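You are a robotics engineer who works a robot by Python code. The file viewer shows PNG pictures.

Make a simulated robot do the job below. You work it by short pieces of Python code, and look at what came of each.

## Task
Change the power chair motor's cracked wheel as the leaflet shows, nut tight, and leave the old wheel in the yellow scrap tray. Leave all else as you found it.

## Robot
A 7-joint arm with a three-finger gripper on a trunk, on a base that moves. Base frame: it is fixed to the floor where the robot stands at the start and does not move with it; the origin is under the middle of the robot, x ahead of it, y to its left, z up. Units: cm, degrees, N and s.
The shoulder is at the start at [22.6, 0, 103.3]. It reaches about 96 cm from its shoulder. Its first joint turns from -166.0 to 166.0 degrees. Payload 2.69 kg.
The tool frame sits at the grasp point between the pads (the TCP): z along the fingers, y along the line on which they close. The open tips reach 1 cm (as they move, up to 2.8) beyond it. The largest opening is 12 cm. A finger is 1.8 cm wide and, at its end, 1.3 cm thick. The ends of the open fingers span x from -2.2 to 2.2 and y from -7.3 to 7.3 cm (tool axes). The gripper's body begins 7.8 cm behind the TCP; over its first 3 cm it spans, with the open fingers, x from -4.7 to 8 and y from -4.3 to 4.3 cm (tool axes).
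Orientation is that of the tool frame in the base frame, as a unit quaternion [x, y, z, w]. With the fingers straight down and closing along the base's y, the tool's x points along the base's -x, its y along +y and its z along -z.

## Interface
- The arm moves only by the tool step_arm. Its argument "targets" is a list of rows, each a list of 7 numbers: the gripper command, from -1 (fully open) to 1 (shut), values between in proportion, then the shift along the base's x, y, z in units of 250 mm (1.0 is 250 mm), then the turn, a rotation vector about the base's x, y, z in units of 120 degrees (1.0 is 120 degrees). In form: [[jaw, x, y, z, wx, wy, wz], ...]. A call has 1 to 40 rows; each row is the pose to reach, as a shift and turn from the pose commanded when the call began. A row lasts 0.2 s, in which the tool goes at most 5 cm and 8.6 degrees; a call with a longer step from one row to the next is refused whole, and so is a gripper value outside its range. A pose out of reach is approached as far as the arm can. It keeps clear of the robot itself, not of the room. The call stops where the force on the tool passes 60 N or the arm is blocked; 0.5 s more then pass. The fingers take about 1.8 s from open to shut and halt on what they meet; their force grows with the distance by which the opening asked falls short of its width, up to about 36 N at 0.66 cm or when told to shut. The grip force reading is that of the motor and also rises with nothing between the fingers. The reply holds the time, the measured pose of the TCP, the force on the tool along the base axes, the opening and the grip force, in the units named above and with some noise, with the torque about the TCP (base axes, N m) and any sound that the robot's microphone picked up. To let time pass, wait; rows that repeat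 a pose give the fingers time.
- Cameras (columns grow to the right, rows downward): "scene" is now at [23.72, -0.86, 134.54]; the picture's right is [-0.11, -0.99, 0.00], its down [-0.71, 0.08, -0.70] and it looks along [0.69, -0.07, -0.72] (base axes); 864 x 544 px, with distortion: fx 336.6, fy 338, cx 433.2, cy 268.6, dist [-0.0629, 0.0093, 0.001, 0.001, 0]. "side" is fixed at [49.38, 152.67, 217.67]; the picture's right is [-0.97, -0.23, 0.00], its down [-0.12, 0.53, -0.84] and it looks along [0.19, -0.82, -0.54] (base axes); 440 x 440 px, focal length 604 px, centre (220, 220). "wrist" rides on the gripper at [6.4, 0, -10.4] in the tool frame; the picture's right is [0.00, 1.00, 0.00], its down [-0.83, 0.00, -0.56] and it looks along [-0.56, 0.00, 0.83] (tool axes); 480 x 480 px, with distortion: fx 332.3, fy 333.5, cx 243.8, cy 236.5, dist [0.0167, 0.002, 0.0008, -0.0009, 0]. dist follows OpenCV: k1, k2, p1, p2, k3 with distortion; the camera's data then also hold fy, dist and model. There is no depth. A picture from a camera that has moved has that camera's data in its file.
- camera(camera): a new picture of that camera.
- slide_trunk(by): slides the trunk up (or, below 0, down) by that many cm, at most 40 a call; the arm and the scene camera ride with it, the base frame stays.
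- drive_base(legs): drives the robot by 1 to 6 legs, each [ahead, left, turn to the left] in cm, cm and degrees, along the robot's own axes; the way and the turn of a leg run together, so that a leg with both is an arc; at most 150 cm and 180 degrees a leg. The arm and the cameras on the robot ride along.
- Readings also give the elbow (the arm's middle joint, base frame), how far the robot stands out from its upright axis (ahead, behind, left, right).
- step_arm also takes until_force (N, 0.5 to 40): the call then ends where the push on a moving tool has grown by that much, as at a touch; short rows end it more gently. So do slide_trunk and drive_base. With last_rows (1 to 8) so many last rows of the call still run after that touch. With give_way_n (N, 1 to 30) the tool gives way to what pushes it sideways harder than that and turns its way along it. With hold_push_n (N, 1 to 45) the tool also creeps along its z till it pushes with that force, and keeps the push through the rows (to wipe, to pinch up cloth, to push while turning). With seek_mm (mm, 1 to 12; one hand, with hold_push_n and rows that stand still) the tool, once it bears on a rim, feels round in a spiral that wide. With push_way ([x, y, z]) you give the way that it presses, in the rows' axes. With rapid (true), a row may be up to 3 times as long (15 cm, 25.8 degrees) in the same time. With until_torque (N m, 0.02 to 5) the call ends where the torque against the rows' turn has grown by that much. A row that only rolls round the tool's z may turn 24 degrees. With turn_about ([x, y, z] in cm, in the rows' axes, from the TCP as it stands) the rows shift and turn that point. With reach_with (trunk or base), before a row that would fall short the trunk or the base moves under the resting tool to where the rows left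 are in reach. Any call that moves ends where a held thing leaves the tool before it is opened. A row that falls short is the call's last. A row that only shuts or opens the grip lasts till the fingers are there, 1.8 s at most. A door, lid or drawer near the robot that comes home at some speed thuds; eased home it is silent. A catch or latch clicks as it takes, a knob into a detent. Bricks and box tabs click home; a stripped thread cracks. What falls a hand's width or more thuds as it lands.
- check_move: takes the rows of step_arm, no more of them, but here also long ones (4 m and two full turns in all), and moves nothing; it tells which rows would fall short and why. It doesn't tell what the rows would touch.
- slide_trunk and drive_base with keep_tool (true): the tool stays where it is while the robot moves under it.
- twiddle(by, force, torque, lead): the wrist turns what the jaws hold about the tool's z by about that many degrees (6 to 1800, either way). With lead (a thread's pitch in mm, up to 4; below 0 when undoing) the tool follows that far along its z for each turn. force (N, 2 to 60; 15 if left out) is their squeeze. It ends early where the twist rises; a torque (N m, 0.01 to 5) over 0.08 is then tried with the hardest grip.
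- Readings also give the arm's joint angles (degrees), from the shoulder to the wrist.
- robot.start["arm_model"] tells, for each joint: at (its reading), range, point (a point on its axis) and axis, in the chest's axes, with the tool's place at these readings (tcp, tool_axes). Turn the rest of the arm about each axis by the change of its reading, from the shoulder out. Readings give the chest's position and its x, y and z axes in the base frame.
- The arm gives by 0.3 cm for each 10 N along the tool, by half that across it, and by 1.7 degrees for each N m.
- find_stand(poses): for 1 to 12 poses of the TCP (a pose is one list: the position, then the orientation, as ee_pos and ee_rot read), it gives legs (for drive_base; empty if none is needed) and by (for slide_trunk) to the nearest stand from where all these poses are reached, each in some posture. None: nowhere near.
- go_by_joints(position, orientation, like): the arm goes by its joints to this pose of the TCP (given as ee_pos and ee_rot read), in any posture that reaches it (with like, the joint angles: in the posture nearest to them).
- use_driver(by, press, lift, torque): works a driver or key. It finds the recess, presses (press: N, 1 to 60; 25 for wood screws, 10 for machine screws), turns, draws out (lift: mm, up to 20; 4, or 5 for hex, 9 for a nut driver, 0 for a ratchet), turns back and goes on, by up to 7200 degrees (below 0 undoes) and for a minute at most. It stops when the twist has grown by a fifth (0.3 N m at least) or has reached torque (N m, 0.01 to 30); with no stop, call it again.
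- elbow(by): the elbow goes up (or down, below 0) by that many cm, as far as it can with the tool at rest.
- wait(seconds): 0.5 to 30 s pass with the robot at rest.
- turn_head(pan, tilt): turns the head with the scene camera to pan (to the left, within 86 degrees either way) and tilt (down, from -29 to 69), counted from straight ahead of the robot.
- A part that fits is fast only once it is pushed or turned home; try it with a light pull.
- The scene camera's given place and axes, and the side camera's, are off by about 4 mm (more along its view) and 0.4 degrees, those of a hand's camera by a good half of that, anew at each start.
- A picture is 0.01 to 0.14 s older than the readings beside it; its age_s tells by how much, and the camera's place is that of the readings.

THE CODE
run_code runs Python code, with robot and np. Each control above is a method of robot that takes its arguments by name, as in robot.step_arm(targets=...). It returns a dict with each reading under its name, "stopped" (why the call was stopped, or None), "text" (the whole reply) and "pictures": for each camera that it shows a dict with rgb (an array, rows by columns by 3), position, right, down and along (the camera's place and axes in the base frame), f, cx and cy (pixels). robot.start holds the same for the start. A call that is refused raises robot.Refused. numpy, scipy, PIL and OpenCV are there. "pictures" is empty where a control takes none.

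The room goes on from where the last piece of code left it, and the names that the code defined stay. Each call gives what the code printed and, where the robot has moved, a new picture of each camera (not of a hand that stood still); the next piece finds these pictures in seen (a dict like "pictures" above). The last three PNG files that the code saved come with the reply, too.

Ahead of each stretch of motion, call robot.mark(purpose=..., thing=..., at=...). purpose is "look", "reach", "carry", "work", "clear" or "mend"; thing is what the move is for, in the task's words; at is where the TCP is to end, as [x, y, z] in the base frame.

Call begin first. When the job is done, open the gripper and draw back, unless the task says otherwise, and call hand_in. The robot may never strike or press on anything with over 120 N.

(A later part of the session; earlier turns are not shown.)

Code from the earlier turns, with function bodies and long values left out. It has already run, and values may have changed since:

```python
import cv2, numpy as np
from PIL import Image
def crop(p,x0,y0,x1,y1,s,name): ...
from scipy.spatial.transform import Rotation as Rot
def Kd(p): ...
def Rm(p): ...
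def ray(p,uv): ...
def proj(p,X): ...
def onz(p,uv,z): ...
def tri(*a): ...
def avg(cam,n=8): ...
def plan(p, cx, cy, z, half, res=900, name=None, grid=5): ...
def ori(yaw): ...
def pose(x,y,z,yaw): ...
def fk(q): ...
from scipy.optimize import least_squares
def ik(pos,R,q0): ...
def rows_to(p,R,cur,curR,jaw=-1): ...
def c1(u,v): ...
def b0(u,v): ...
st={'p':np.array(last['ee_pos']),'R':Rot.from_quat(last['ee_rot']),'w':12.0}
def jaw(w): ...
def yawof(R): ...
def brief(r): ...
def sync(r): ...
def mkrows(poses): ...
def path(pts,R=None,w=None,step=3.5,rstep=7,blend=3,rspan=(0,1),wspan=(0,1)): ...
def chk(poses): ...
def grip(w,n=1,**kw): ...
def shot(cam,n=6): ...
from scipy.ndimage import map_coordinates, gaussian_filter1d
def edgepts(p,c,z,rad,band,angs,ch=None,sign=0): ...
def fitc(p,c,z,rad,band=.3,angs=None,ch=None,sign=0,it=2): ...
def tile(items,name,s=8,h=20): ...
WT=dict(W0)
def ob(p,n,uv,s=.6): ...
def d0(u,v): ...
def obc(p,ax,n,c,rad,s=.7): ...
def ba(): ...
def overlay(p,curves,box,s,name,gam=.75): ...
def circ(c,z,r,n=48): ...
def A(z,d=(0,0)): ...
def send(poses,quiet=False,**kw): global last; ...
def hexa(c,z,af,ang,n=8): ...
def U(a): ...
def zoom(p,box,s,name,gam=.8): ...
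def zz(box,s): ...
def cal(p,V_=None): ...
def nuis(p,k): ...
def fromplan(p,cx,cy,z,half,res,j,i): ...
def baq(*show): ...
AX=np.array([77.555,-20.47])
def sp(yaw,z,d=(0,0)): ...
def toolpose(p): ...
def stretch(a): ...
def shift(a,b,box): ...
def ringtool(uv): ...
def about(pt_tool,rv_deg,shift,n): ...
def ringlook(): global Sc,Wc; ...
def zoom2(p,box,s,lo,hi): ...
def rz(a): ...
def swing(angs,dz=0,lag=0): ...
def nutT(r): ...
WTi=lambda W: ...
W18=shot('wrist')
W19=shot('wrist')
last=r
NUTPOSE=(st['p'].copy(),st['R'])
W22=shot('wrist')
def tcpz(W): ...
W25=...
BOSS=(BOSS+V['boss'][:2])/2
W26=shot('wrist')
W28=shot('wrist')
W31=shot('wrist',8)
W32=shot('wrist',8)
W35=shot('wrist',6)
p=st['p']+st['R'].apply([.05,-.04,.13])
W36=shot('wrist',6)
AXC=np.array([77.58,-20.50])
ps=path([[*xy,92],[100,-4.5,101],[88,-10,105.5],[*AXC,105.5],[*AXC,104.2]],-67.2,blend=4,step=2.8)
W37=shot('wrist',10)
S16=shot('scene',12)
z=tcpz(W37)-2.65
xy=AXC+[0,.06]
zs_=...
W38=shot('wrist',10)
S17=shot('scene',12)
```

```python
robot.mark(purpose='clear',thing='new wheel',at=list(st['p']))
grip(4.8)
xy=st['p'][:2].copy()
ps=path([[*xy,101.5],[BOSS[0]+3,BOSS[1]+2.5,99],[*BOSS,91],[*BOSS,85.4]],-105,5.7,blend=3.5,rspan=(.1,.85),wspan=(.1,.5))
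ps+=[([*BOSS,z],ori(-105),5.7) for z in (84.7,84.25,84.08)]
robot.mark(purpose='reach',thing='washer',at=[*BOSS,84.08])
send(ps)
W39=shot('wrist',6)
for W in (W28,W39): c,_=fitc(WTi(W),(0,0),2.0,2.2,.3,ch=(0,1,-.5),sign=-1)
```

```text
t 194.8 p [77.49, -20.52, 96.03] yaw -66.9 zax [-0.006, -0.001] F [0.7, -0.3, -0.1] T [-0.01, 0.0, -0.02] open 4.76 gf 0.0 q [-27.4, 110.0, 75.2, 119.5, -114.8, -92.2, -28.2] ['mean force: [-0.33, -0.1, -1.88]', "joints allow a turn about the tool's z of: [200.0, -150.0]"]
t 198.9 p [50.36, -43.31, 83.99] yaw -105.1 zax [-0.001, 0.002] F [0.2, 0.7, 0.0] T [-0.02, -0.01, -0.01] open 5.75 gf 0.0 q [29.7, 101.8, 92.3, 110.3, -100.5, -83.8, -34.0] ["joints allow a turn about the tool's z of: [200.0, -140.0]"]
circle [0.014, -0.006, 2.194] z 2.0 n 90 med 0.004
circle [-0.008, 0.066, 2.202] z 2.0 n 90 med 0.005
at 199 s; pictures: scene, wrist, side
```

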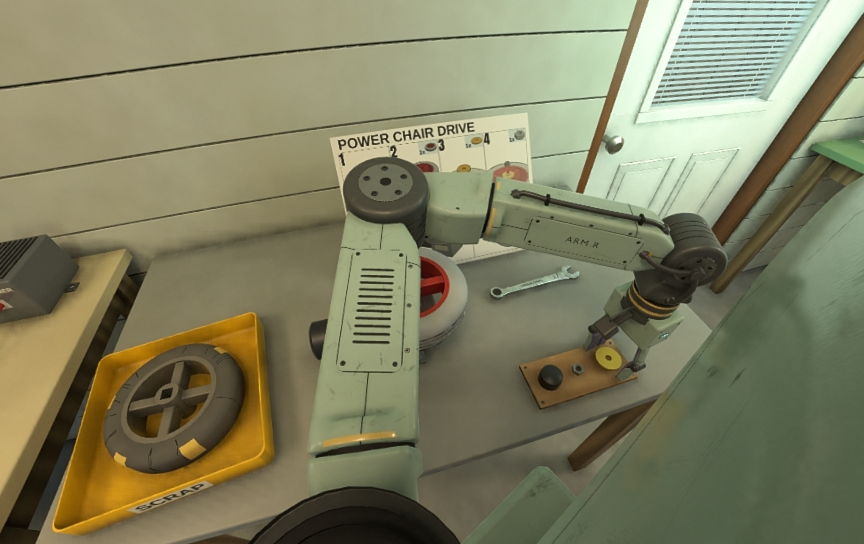

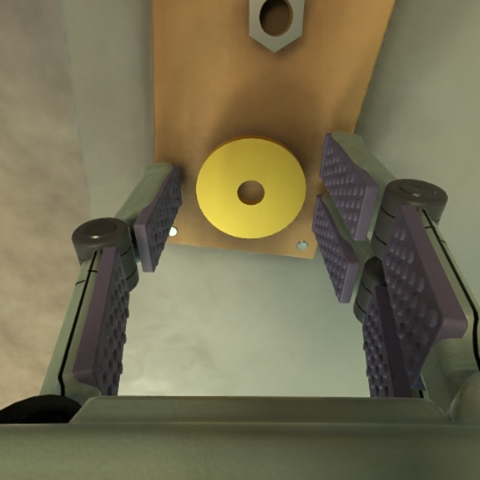

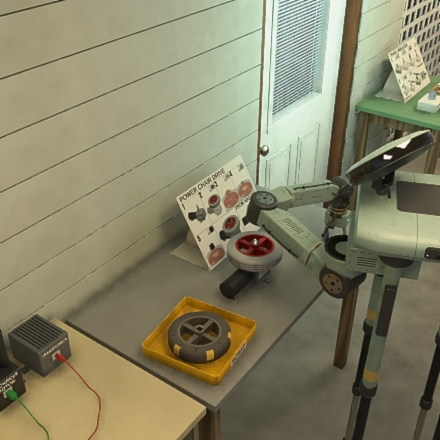

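```python
def axtool(W,old=False):
    z=tcpz(W)-93.29
    c,r_=fitc(WTi(W),(0,0),z,6.95,.4,ch=None if old else (0,1,0),sign=-1 if old else 1)
    o=cal(WT)['position'];c=o+(c-o)*6.95/r_;print(' axle in tool',c.round(3).tolist());return c
REF=axtool(W25,True);axtool(W18,True);axtool(W19,True);axtool(W26,True)
grip(3.6)
AXC=np.array([77.57,-20.44])
robot.mark(purpose='carry',thing='washer, onto the stud',at=[*AXC,96.6])
ps=path([[*BOSS,91],[BOSS[0]+5,BOSS[1]+4,100.5],[*AXC,101],[*AXC,99.2]],-67,blend=4,rspan=(.12,.9))+[([*AXC,z],ori(-67),3.6) for z in (98.7,98.4)]
send(ps)
W40=shot('wrist',10);c=axtool(W40);fitc(WTi(W40),(0,0),2.0,2.2,.3,np.r_[np.arange(-60,50,3),np.arange(130,240,3)],ch=(0,1,-.5),sign=-1)
crop(W40,180,110,320,250,6,'a.png')
```

```text
circle [-0.021, -0.016, 6.964] z 3.3227503482303433 n 74 med 0.009
 axle in tool [-0.008, -0.016, 3.295]
circle [-0.096, -0.002, 6.977] z 4.243286287906443 n 75 med 0.012
 axle in tool [-0.072, -0.003, 4.188]
circle [-0.043, -0.013, 6.972] z 4.646098827586869 n 73 med 0.012
 axle in tool [-0.025, -0.014, 4.6]
circle [-0.058, -0.023, 7.003] z 5.814450780273589 n 73 med 0.01
 axle in tool [-0.012, -0.024, 5.695]
t 200.3 p [50.36, -43.31, 84.0] yaw -105.1 zax [-0.001, 0.002] F [0.1, -0.7, 0.4] T [-0.01, 0.0, -0.02] open 4.23 gf 28.0 q [29.7, 101.8, 92.3, 110.3, -100.5, -83.8, -34.0] ['mean force: [-0.12, 0.07, -0.11]', "joints allow a turn about the tool's z of: [200.0, -140.0]"]
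t 204.3 p [77.59, -20.62, 98.37] yaw -67.2 zax [0.001, 0.002] F [0.0, -0.5, 0.4] T [0.01, 0.02, 0.0] open 4.23 gf 27.5 q [-24.8, 104.7, 69.1, 117.8, -113.1, -100.7, -30.7] ["joints allow a turn about the tool's z of: [200.0, -150.0]"]
circle [0.155, 0.162, 6.956] z 5.12259393094007 n 72 med 0.011
 axle in tool [0.16, 0.162, 5.11]
circle [-0.002, -0.007, 2.209] z 2.0 n 74 med 0.005
at 204 s; pictures: scene, wrist, side, a.png
```

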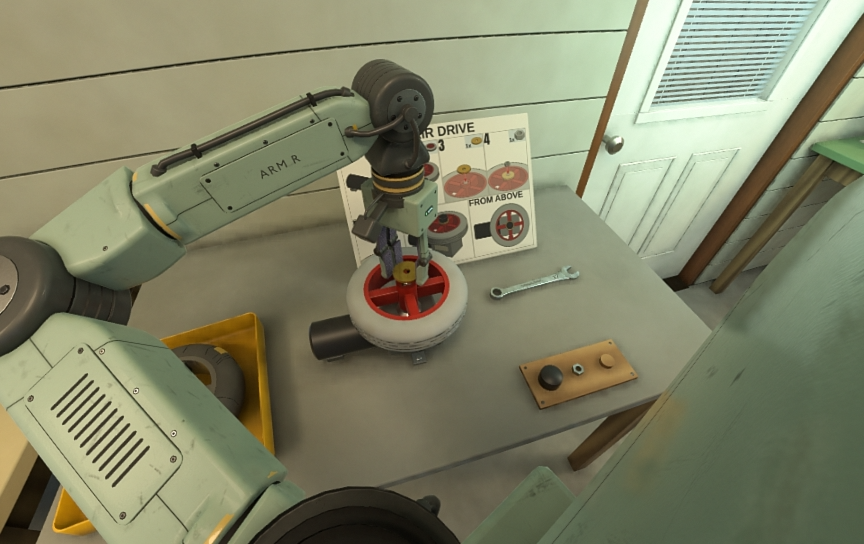

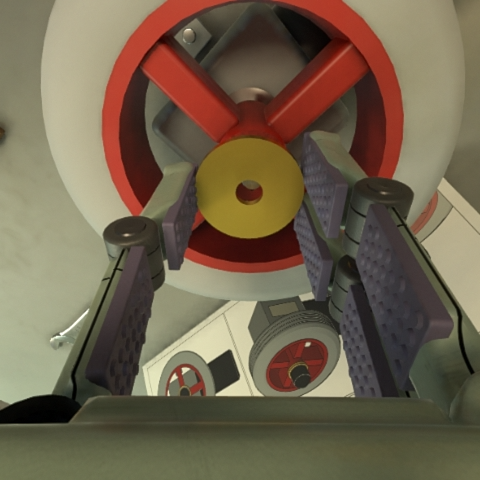

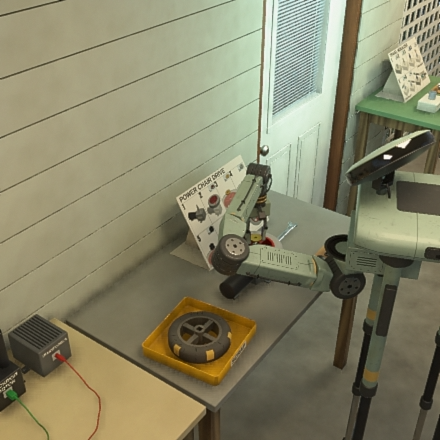

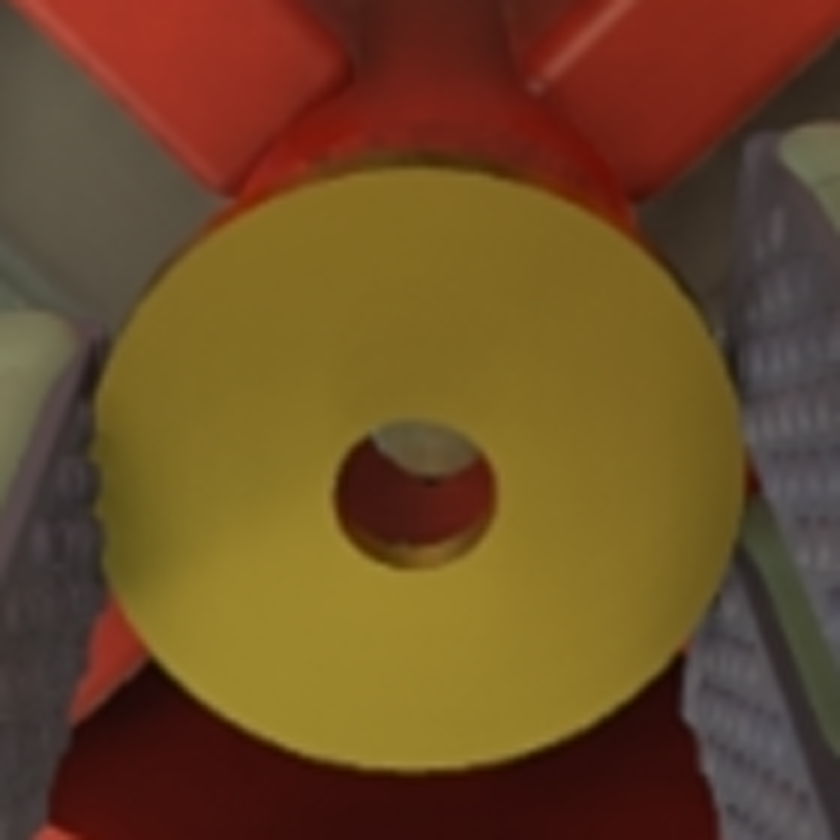

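```python
xy=(st['p']+st['R'].apply([.14,.09,0]))[:2]
r=send([([*xy,z],ori(-67),3.6) for z in [98.33,98.25]+list(np.arange(98.1,96.3,-.16))],until_force=3.5)
W41=shot('wrist',10);c=axtool(W41)
Image.fromarray(np.hstack([cv2.resize(W['rgb'][110:260,190:310],None,fx=5,fy=5,interpolation=cv2.INTER_CUBIC) for W in (W25,W41)])).save('a.png')
```

```text
t 207.7 p [77.59, -20.53, 96.61] yaw -67.0 zax [0.001, 0.002] F [0.4, -0.1, 0.6] T [-0.01, 0.04, 0.0] open 4.23 gf 28.1 q [-25.2, 103.0, 70.8, 119.4, -111.0, -99.6, -31.0] ["joints allow a turn about the tool's z of: [200.0, -150.0]", "stopped in row 14: the force on the tool changed by as much as was asked; the commanded pose now lies on the row's line, as far along as the tool got"]
circle [0.001, 0.059, 6.989] z 3.3069718236316845 n 72 med 0.008
 axle in tool [0.034, 0.058, 3.233]
at 208 s; pictures: scene, wrist, side, a.png
```

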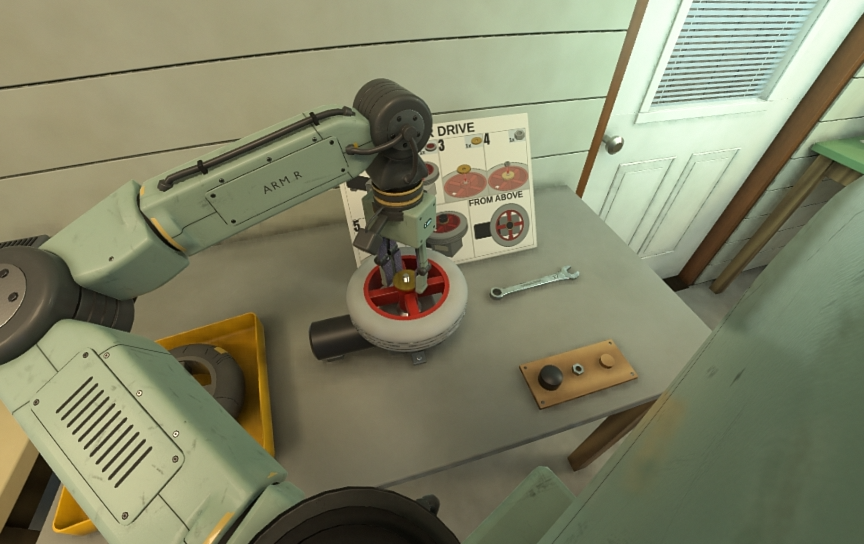

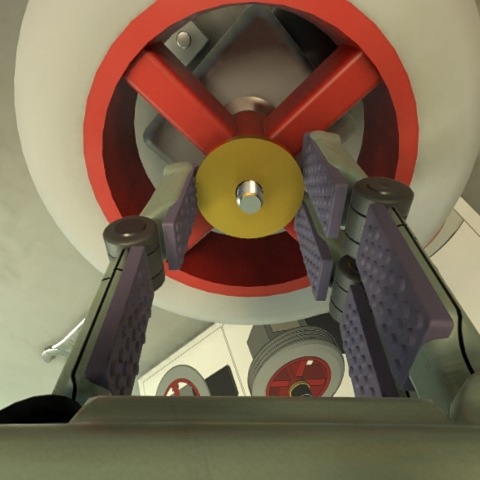

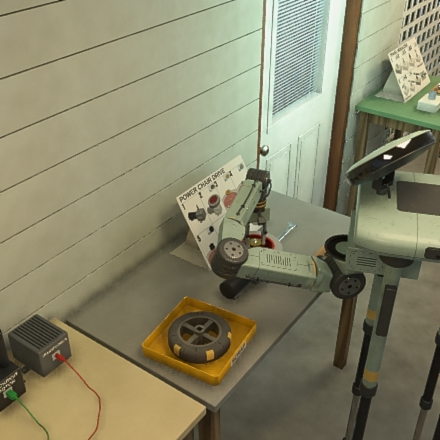

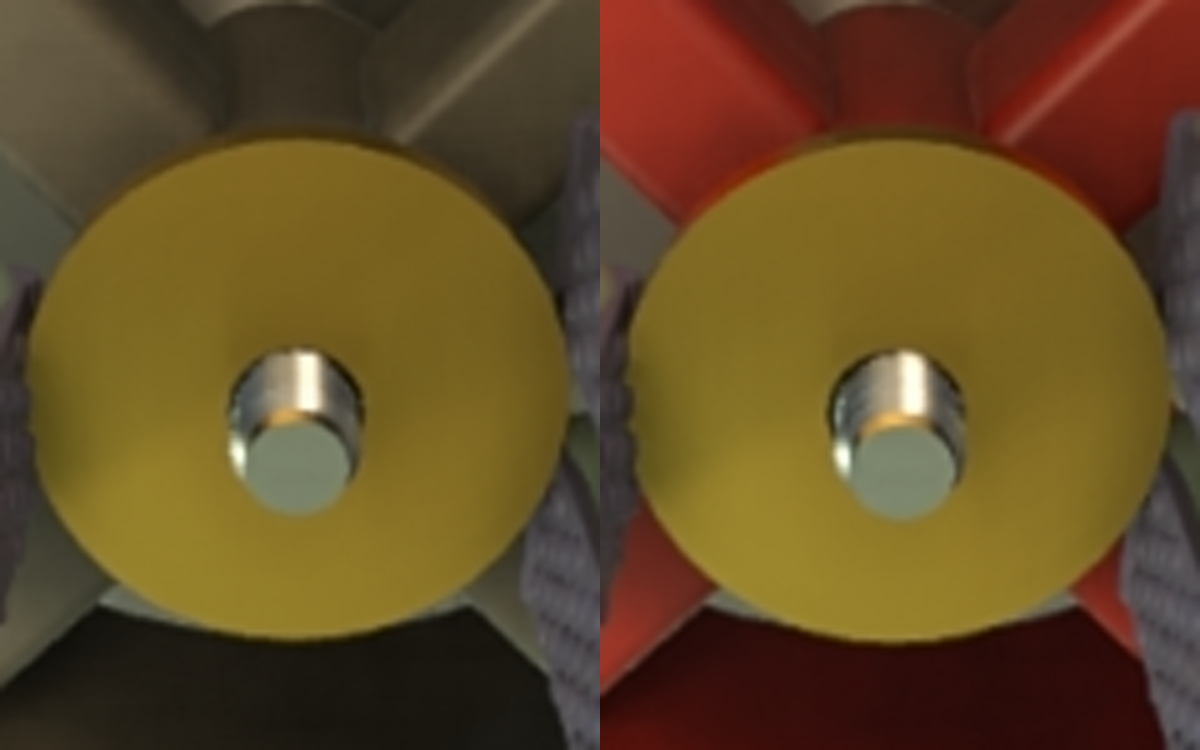

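```python
robot.mark(purpose='clear',thing='washer',at=list(st['p']))
grip(5.5)
W42=shot('wrist',6)
xy=st['p'][:2].copy()
NP=NUTPOSE[0][:2]+NUTPOSE[1].apply([.08,0,0])[:2]
ps=path([[*xy,101.5],[NP[0]+3,NP[1]+2.2,99],[*NP,91],[*NP,85.4]],-105,3.0,blend=3.5,rspan=(.1,.85),wspan=(.15,.6))
ps+=[([*NP,z],ori(-105),3.0) for z in (84.7,84.3)]
robot.mark(purpose='reach',thing='wheel nut',at=[*NP,83.72])
send(ps)
W43=shot('wrist',8)
def fithex(p,c,z,ang,af=1.7,ch=(0,0,1),sign=-1,band=.2,sides=range(6)):
    g=p['rgb'].astype(float)@np.array(ch,float);x=np.array([c[0],c[1],ang,af/2])
    for it in range(3):
        E=[];rr=np.linspace(-band,band,61)
        for k in sides:
            n=U(x[2]+30+60*k);t=U(x[2]+120+60*k)
            for s_ in np.linspace(-.35,.35,9):
                X=np.c_[x[:2]+np.outer(x[3]+rr,n)+t*s_,np.full(61,z)];uv=proj(p,X)
                d=gaussian_filter1d(map_coordinates(g,[uv[:,1],uv[:,0]],order=1),3,order=1,mode='nearest')*sign
                E.append([*X[np.argmax(d),:2],k])
        E=np.array(E)
        f=lambda x:np.array([(e[:2]-x[:2])@U(x[2]+30+60*e[2])-x[3] for e in E])
        x=least_squares(f,x,loss='soft_l1',f_scale=.02).x;s=least_squares(f,x,loss='cauchy',f_scale=.01);x=s.x;band*=.75
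    o=np.array(p['position']);c=o+(np.array([x[0],x[1],z])-o)*.85/x[3]
    print('hex',x.round(3).tolist(),'z',z,'med',np.median(np.abs(s.fun)).round(3),'scaled',c.round(3).tolist());return x
fithex(WTi(W18),(-.05,0),2.05,0);fithex(WTi(W19),(0,0),2.15,0);fithex(WTi(W22),(.1,0),2.1,0);xh=fithex(WTi(W43),(0,0),tcpz(W43)-81.56,0,band=.3)
crop(W43,180,110,320,250,5,'a.png')
```

```text
t 208.2 p [77.59, -20.53, 96.61] yaw -67.0 zax [0.001, 0.002] F [-0.3, 1.2, 0.1] T [-0.03, 0.01, -0.04] open 5.57 gf 0.1 q [-25.2, 103.0, 70.9, 119.4, -111.0, -99.6, -31.0] ['mean force: [0.04, 0.02, 0.27]', "joints allow a turn about the tool's z of: [200.0, -150.0]"]
t 211.9 p [52.71, -37.78, 84.28] yaw -104.9 zax [-0.005, 0.006] F [0.7, 0.7, -0.2] T [0.01, 0.0, -0.04] open 3.01 gf 0.0 q [20.4, 102.5, 90.3, 120.7, -100.9, -83.6, -35.5] ["joints allow a turn about the tool's z of: [200.0, -140.0]"]
hex [-0.035, 0.002, -0.95, 0.85] z 2.05 med 0.004 scaled [-0.034, 0.001, 2.048]
hex [-0.011, -0.021, 0.51, 0.848] z 2.15 med 0.003 scaled [-0.026, -0.02, 2.181]
hex [0.134, -0.007, 0.006, 0.85] z 2.1 med 0.004 scaled [0.133, -0.007, 2.102]
hex [-0.048, 0.006, 0.105, 0.85] z 2.7058039444536917 med 0.004 scaled [-0.049, 0.006, 2.708]
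at 212 s; pictures: scene, wrist, side, a.png
```

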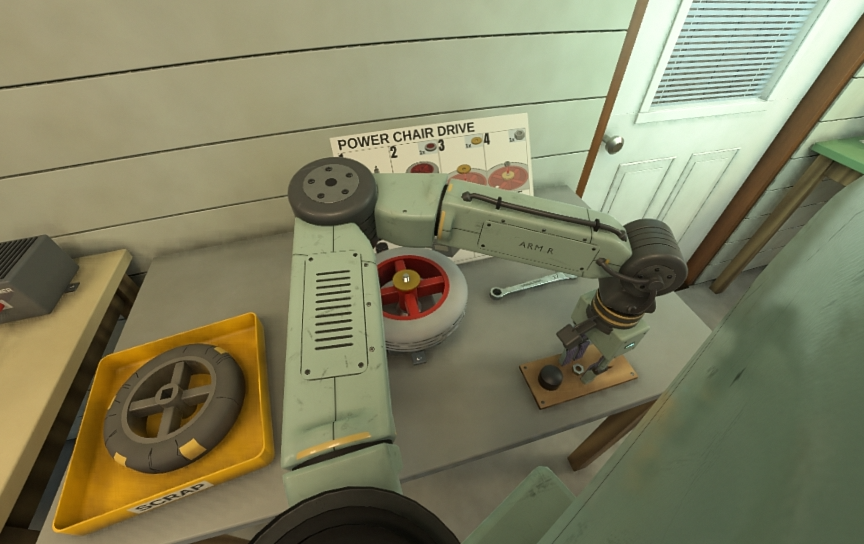

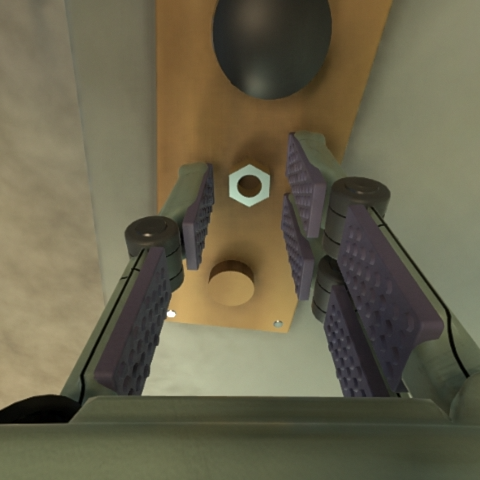

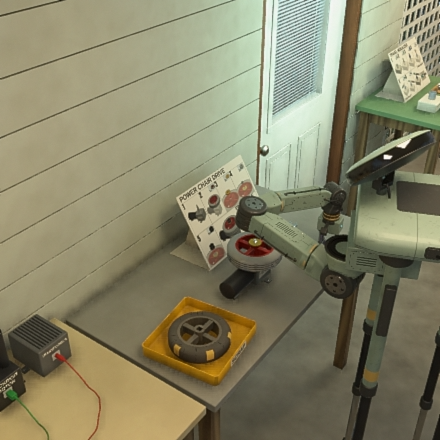

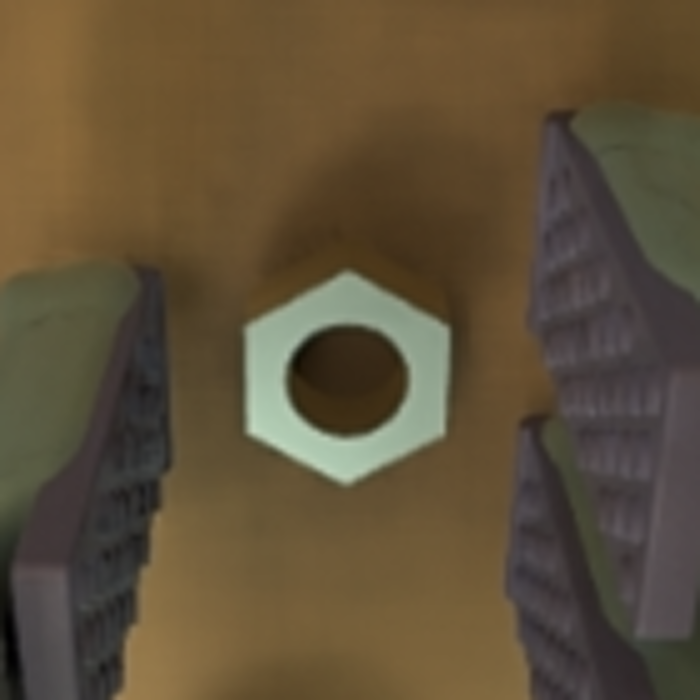

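```python
p=st['p']+st['R'].apply([-.04,0,.53])
send([((st['p']+p)/2,st['R'],2.6),(p,st['R'],2.3),(p,st['R'],1.05)])
W44=shot('wrist',8);xh=fithex(WTi(W44),(0,0),2.2,0,sides=(0,2,3,5))
AXC=np.array([77.58,-20.35])
if abs(xh[0])<.13 and 1.55<last['opening']<1.85:
    robot.mark(purpose='carry',thing='wheel nut, onto the stud',at=[*AXC,98.4])
    ps=path([[*p[:2],91],[p[0]+5,p[1]+3.5,100.8],[*AXC,101.5],[*AXC,99.8]],20,blend=4,rspan=(.1,.92),rstep=8.3)+[([*AXC,z],ori(20),1.05) for z in (99.3,99.0)]
    send(ps)
    W45=shot('wrist',10);c=axtool(W45);fithex(WTi(W45),(0,0),2.2,0,sides=(0,2,3,5))
    crop(W45,180,110,320,250,6,'a.png')
```

```text
t 213.6 p [52.63, -37.88, 83.82] yaw -105.0 zax [-0.002, 0.003] F [0.2, 0.7, -0.4] T [0.02, -0.03, 0.02] open 1.71 gf 35.6 q [20.5, 102.0, 90.8, 120.8, -100.2, -83.1, -35.6] ["joints allow a turn about the tool's z of: [200.0, -140.0]"]
hex [0.025, -0.014, -0.166, 0.85] z 2.2 med 0.003 scaled [0.028, -0.014, 2.193]
t 218.7 p [77.66, -20.42, 99.0] yaw 19.8 zax [0.002, -0.002] F [0.2, -0.3, -0.9] T [0.0, 0.0, 0.03] open 1.71 gf 35.3 q [-26.4, 108.4, 70.4, 117.4, -115.5, -97.8, -115.9] ["joints allow a turn about the tool's z of: [290.0, -60.0]"]
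circle [-0.036, 0.089, 6.93] z 5.676995995905216 n 72 med 0.008
 axle in tool [-0.053, 0.09, 5.722]
hex [0.025, -0.011, -0.2, 0.847] z 2.2 med 0.004 scaled [0.001, -0.01, 2.25]
at 219 s; pictures: scene, wrist, side, a.png
```

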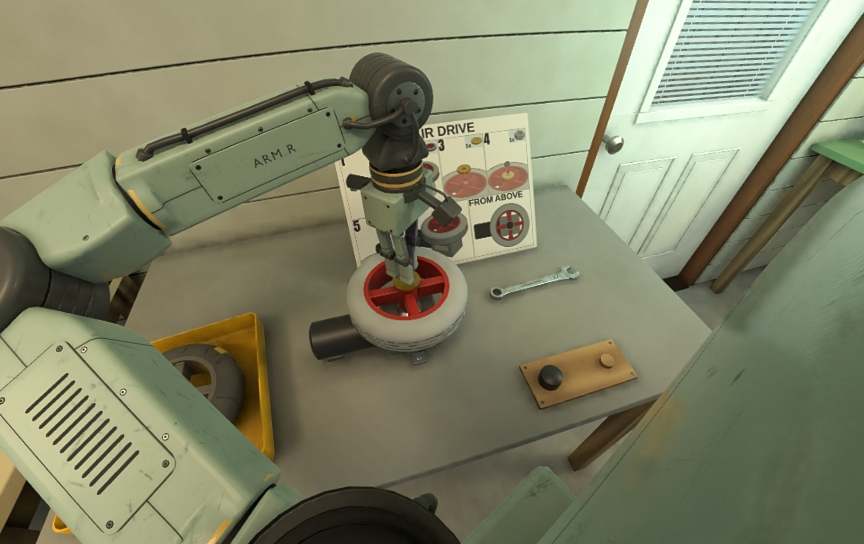

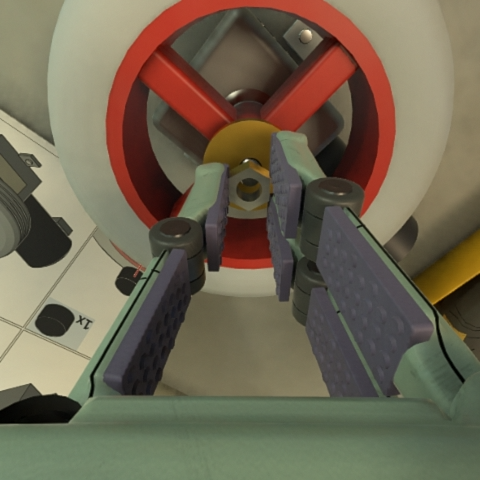

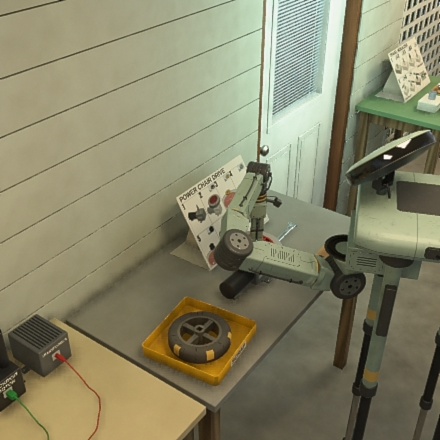

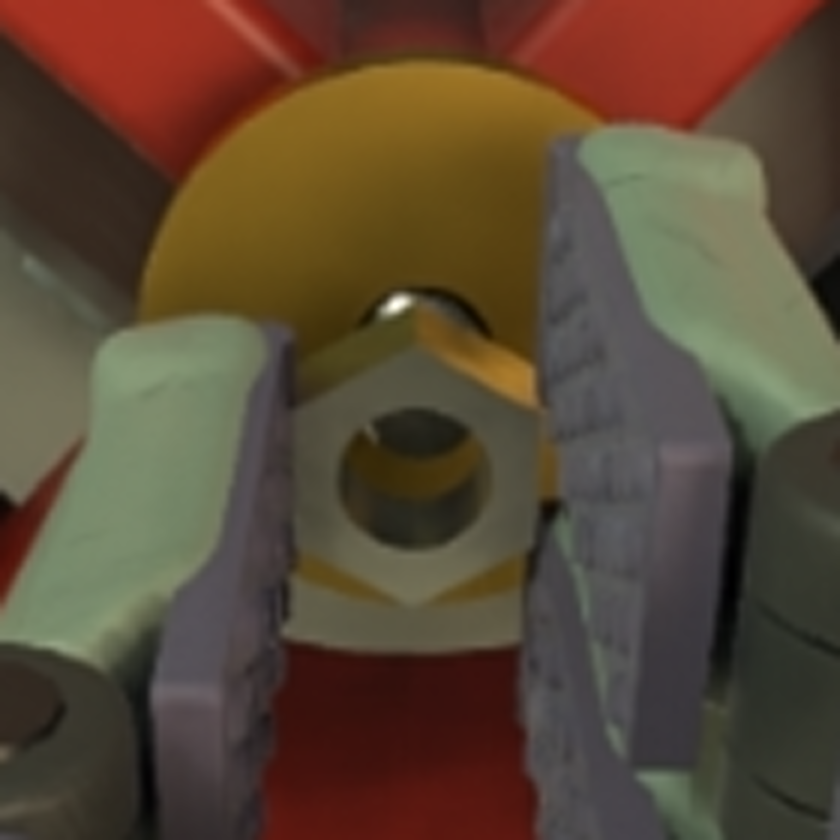

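```python
xy=(st['p']+st['R'].apply([-.03,.04,0]))[:2]
r=send([([*xy,z],ori(20),1.05) for z in np.arange(98.92,97.85,-.09)],until_force=4)
W46=shot('wrist',10);c=axtool(W46);fithex(WTi(W46),(0,0),2.2,0,sides=(0,2,3,5))
crop(W46,180,110,320,250,6,'a.png')
```

```text
t 221.4 p [77.57, -20.54, 98.31] yaw 19.8 zax [0.001, -0.004] F [-0.8, -1.0, 0.2] T [-0.04, -0.01, -0.06] open 1.71 gf 35.3 q [-26.5, 107.9, 70.9, 118.1, -114.8, -97.4, -116.1] ["joints allow a turn about the tool's z of: [290.0, -60.0]", "stopped in row 11: the force on the tool changed by as much as was asked; the commanded pose now lies on the row's line, as far along as the tool got"]
circle [-0.058, 0.028, 6.97] z 5.0382612487035345 n 76 med 0.008
 axle in tool [-0.04, 0.027, 4.994]
hex [0.037, -0.013, -0.037, 0.844] z 2.2 med 0.003 scaled [-0.002, -0.011, 2.281]
at 221 s; pictures: scene, wrist, side, a.png
```

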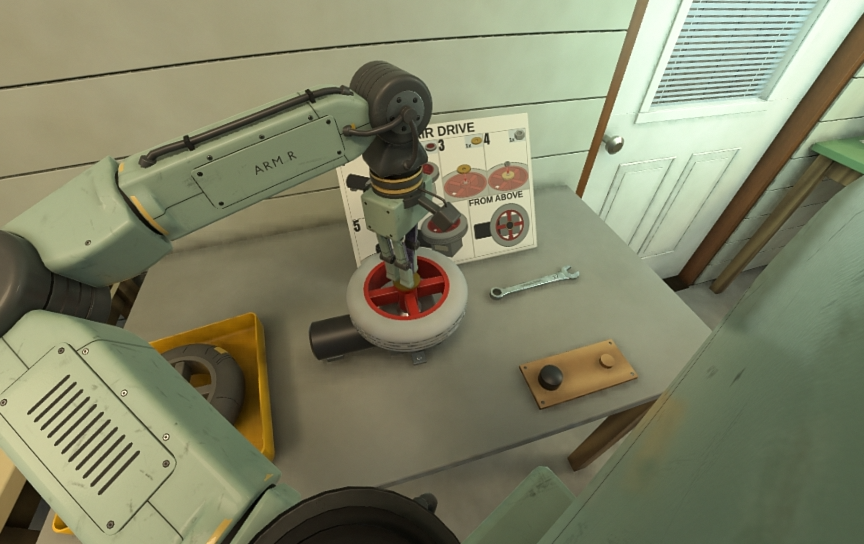

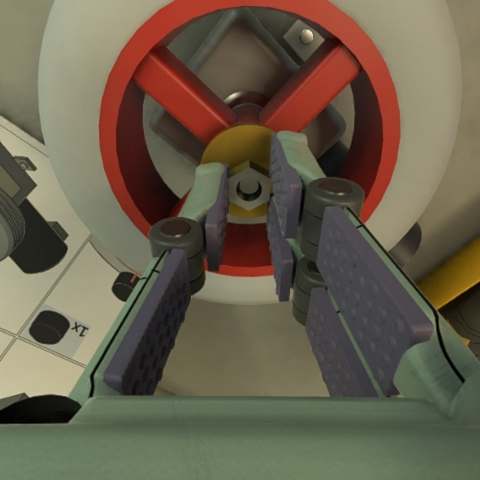

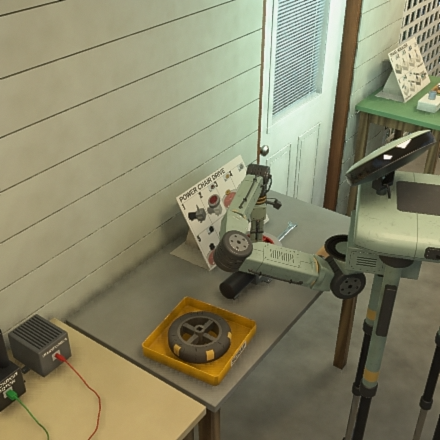

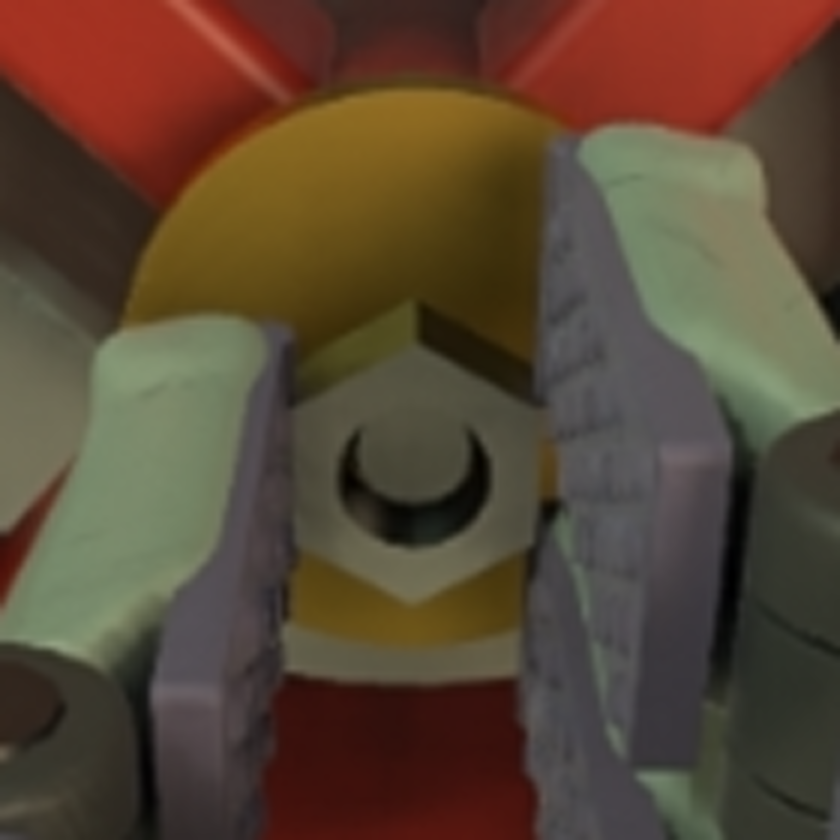

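```python
robot.mark(purpose='work',thing='wheel nut, screwed down by the fingers',at=[*xy,97.7])
r=robot.twiddle(by=480,lead=1.5,force=15);last=r;brief(r)
W47=shot('wrist',10);c=axtool(W47);fithex(WTi(W47),(0,0),2.2,0)
crop(W47,180,110,320,250,6,'a.png')
```

```text
t 239.0 p [77.52, -20.46, 98.23] yaw -100.5 zax [0.004, 0.001] F [-0.8, -1.0, -0.2] T [-0.01, -0.02, 0.0] open 2.64 gf 0.1 q [-22.1, 97.4, 65.4, 118.3, -108.6, -107.8, 0.0] ['mean force: [0.36, 0.15, 0.1]', 'fingers rolled: 480.0', 'strokes: 4']
circle [-0.044, -0.04, 6.986] z 4.83291226343421 n 73 med 0.011
 axle in tool [-0.013, -0.041, 4.757]
hex [0.022, -0.025, 0.753, 0.851] z 2.2 med 0.005 scaled [0.026, -0.025, 2.192]
at 239 s; pictures: scene, wrist, side, a.png
```

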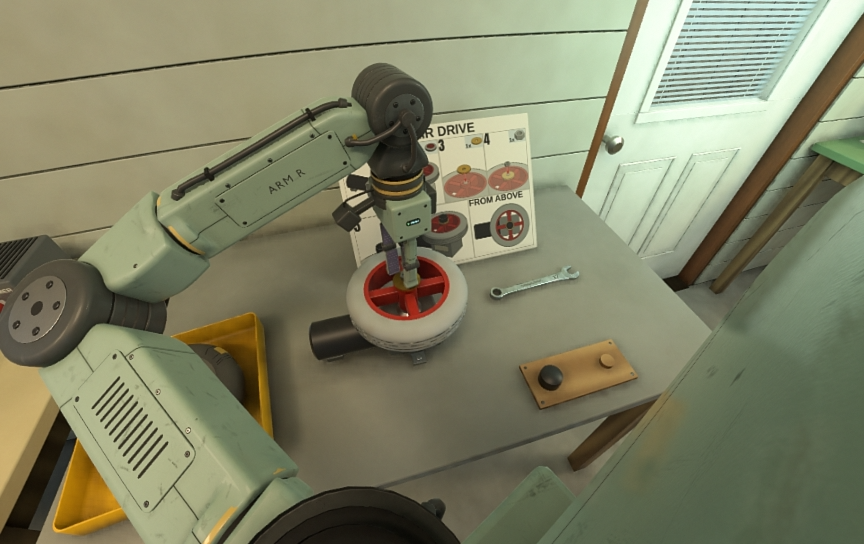

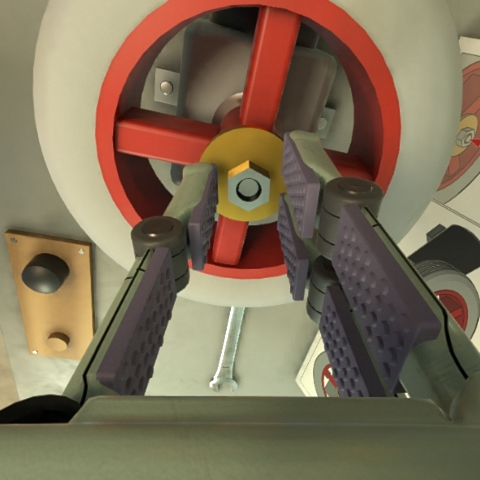

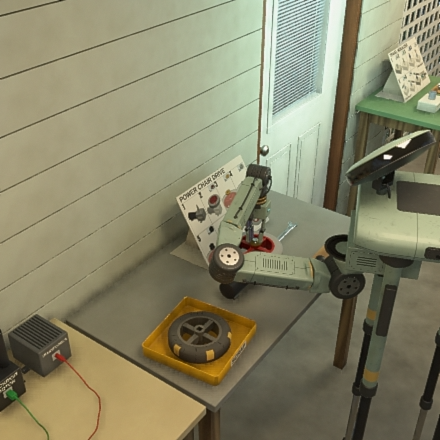

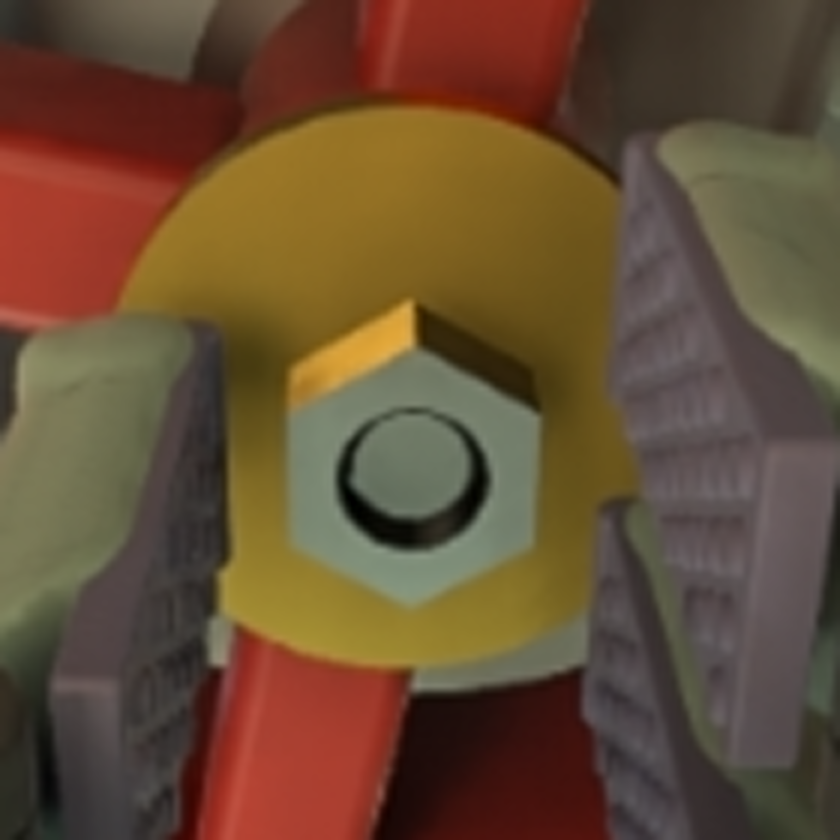

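```python
sync(last);st['R']=ori(yawof(st['R']));st['w']=2.64
send([(st['p'],rz(a)*st['R'],2.64) for a in (12,32,55,78,100,114,120)])
r=robot.twiddle(by=1320,lead=1.5,force=15);last=r;brief(r)
W48=shot('wrist',10);c=axtool(W48)
crop(W48,180,110,320,250,6,'a.png')
```

```text
t 240.9 p [77.67, -20.46, 98.0] yaw 19.7 zax [-0.005, 0.007] F [-0.3, -0.4, -0.1] T [0.01, -0.03, -0.01] open 2.64 gf 0.1 q [-27.3, 111.0, 73.1, 117.9, -116.7, -94.4, -114.3] ["joints allow a turn about the tool's z of: [290.0, -60.0]"]
t 288.4 p [77.69, -20.34, 97.65] yaw -120.4 zax [-0.013, 0.011] F [0.3, -1.3, 0.3] T [-0.02, -0.04, 0.02] open 2.73 gf 0.0 q [-21.5, 95.7, 65.3, 117.8, -108.2, -109.2, 19.7] ['mean force: [-0.42, 0.28, -0.3]', 'fingers rolled: 981.0', 'strokes: 9', 'stopped: it turns too hard, or the strokes slip, at about 0.33 N m']
circle [-0.089, 0.072, 6.961] z 4.335721469597431 n 74 med 0.018
 axle in tool [-0.079, 0.072, 4.313]
at 288 s; pictures: scene, wrist, side, a.png
```

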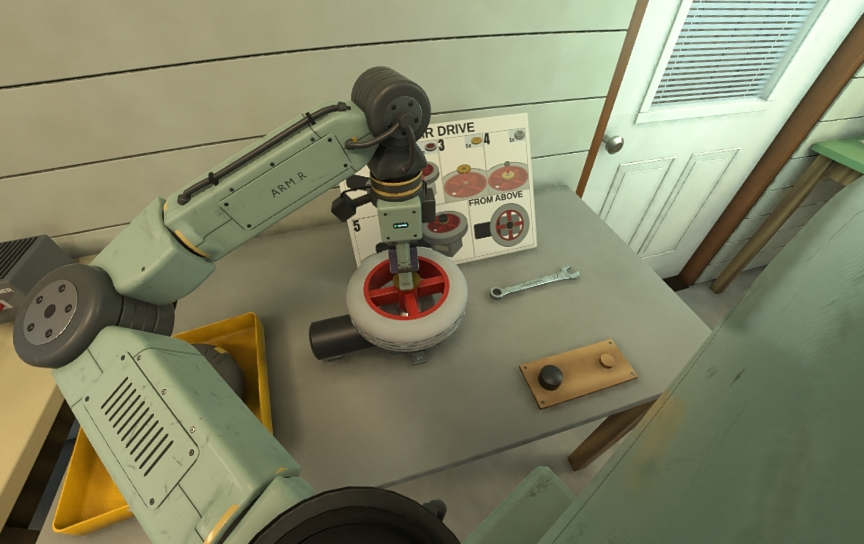

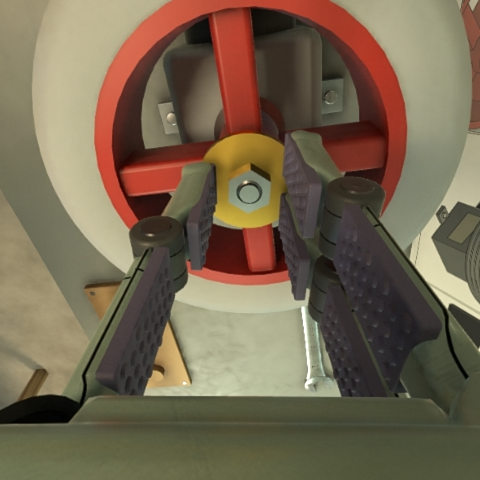

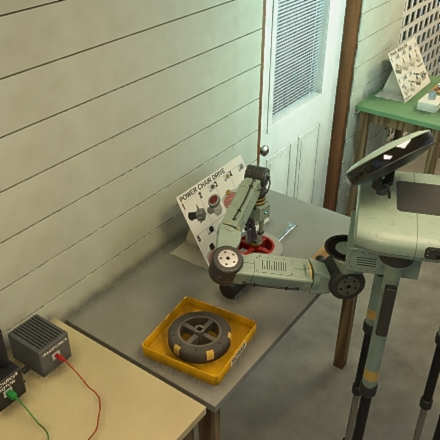

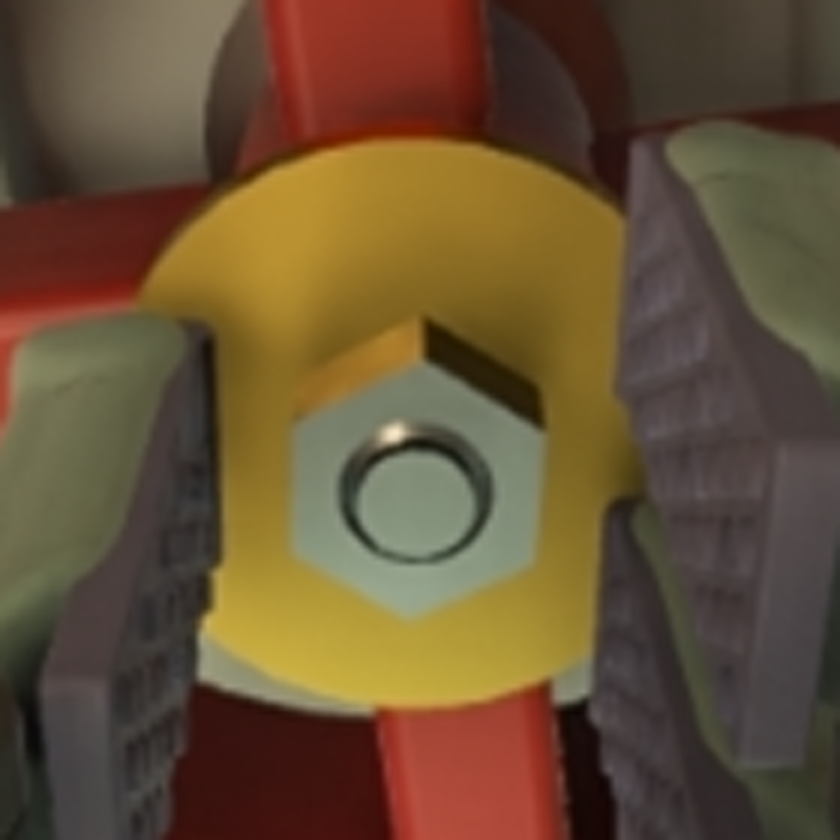

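```python
xh=fithex(WTi(W48),(0,0),2.15,0)
NUTANG=(yawof(W48['eR'])-xh[2])%60;print('corners',NUTANG)
print(fithex(cal(W48),AX,95.46,NUTANG))
sync(last);st['w']=2.73
def mkrows(poses):
    rows=[];prev=np.zeros(3)
    for p,R,w in poses:
        rv=(R*st['R'].inv()).as_rotvec(degrees=True);n=np.linalg.norm(rv)
        if n>1:
            alt=rv*(1-360/n)
            if np.linalg.norm(alt-prev)<np.linalg.norm(rv-prev): rv=alt
        prev=rv;rows.append([jaw(w)]+list((np.array(p)-st['p'])/25)+list(rv/120))
    return rows
SG=np.array([70.70,-48.52])
Rs=st['R'];y0=yawof(Rs)
ps=path([st['p']+[0,0,4],[*SG,101],[*SG,84.6]],y0+179,3.0,blend=5,rstep=7.7,rspan=(.05,.97))
tilt=(ori(y0)*Rs.inv()).as_rotvec()
out=[]
for p,R,w in ps:
    f=np.degrees((R*Rs.inv()).magnitude())/np.degrees((ps[-1][1]*Rs.inv()).magnitude())
    out.append((p,rz((70.1-y0)*f)*Rot.from_rotvec(tilt*min(1,f*3))*Rs,w))
chk(out)
```

```text
hex [-0.057, 0.001, 2.681, 0.85] z 2.15 med 0.005 scaled [-0.054, 0.001, 2.144]
corners 56.9065609023295
hex [77.683, -20.486, 57.133, 0.85] z 95.46 med 0.006 scaled [77.682, -20.489, 95.454]
[ 77.68 -20.49  57.13   0.85]
28 every row is in reach
at 288 s; pictures: scene, wrist, side
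```

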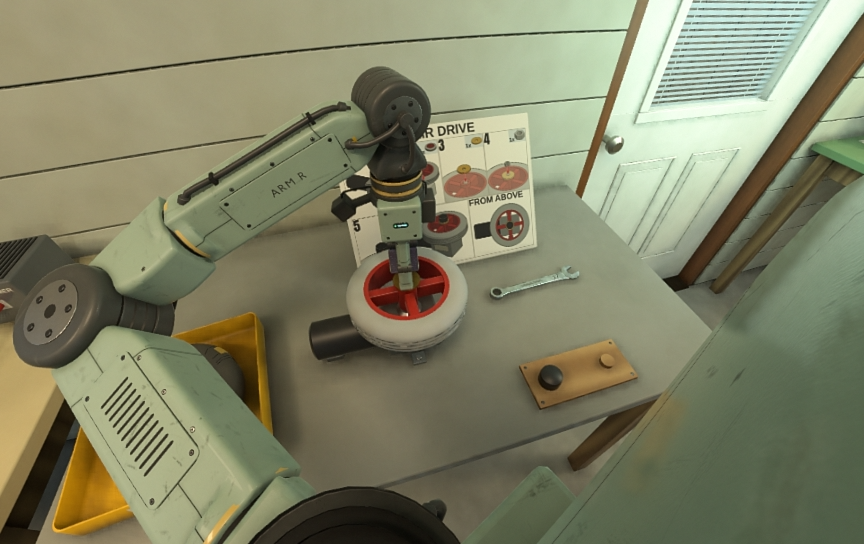

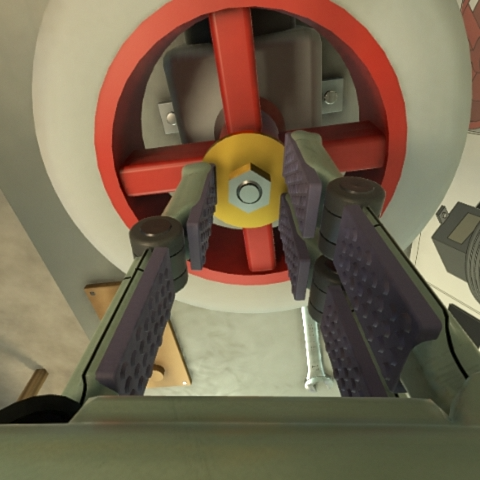

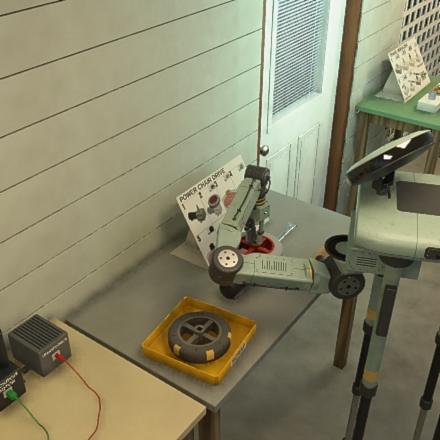

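```python
robot.mark(purpose='reach',thing='spanner',at=[*SG,82.85])
send(out)
W49=shot('wrist',8)
tp,tR=toolpose(W49);print(tp,yawof(tR),tR.as_matrix()[:2,2].round(4).tolist())
plan(cal(W49),70.5,-47,80.6,10,1000,'a.png',2)
```

```text
t 294.4 p [70.8, -48.48, 84.63] yaw 70.2 zax [-0.004, -0.001] F [-0.5, 0.8, 0.3] T [-0.01, -0.06, -0.03] open 3.0 gf 0.1 q [25.0, 115.3, 111.9, 86.6, -118.4, -71.7, -172.1] ["joints allow a turn about the tool's z of: [350.0, 0.0]"]
[ 70.85 -48.57  84.55] 70.31647717737592 [-0.0082, -0.0008]
at 294 s; pictures: scene, wrist, side, a.png
```

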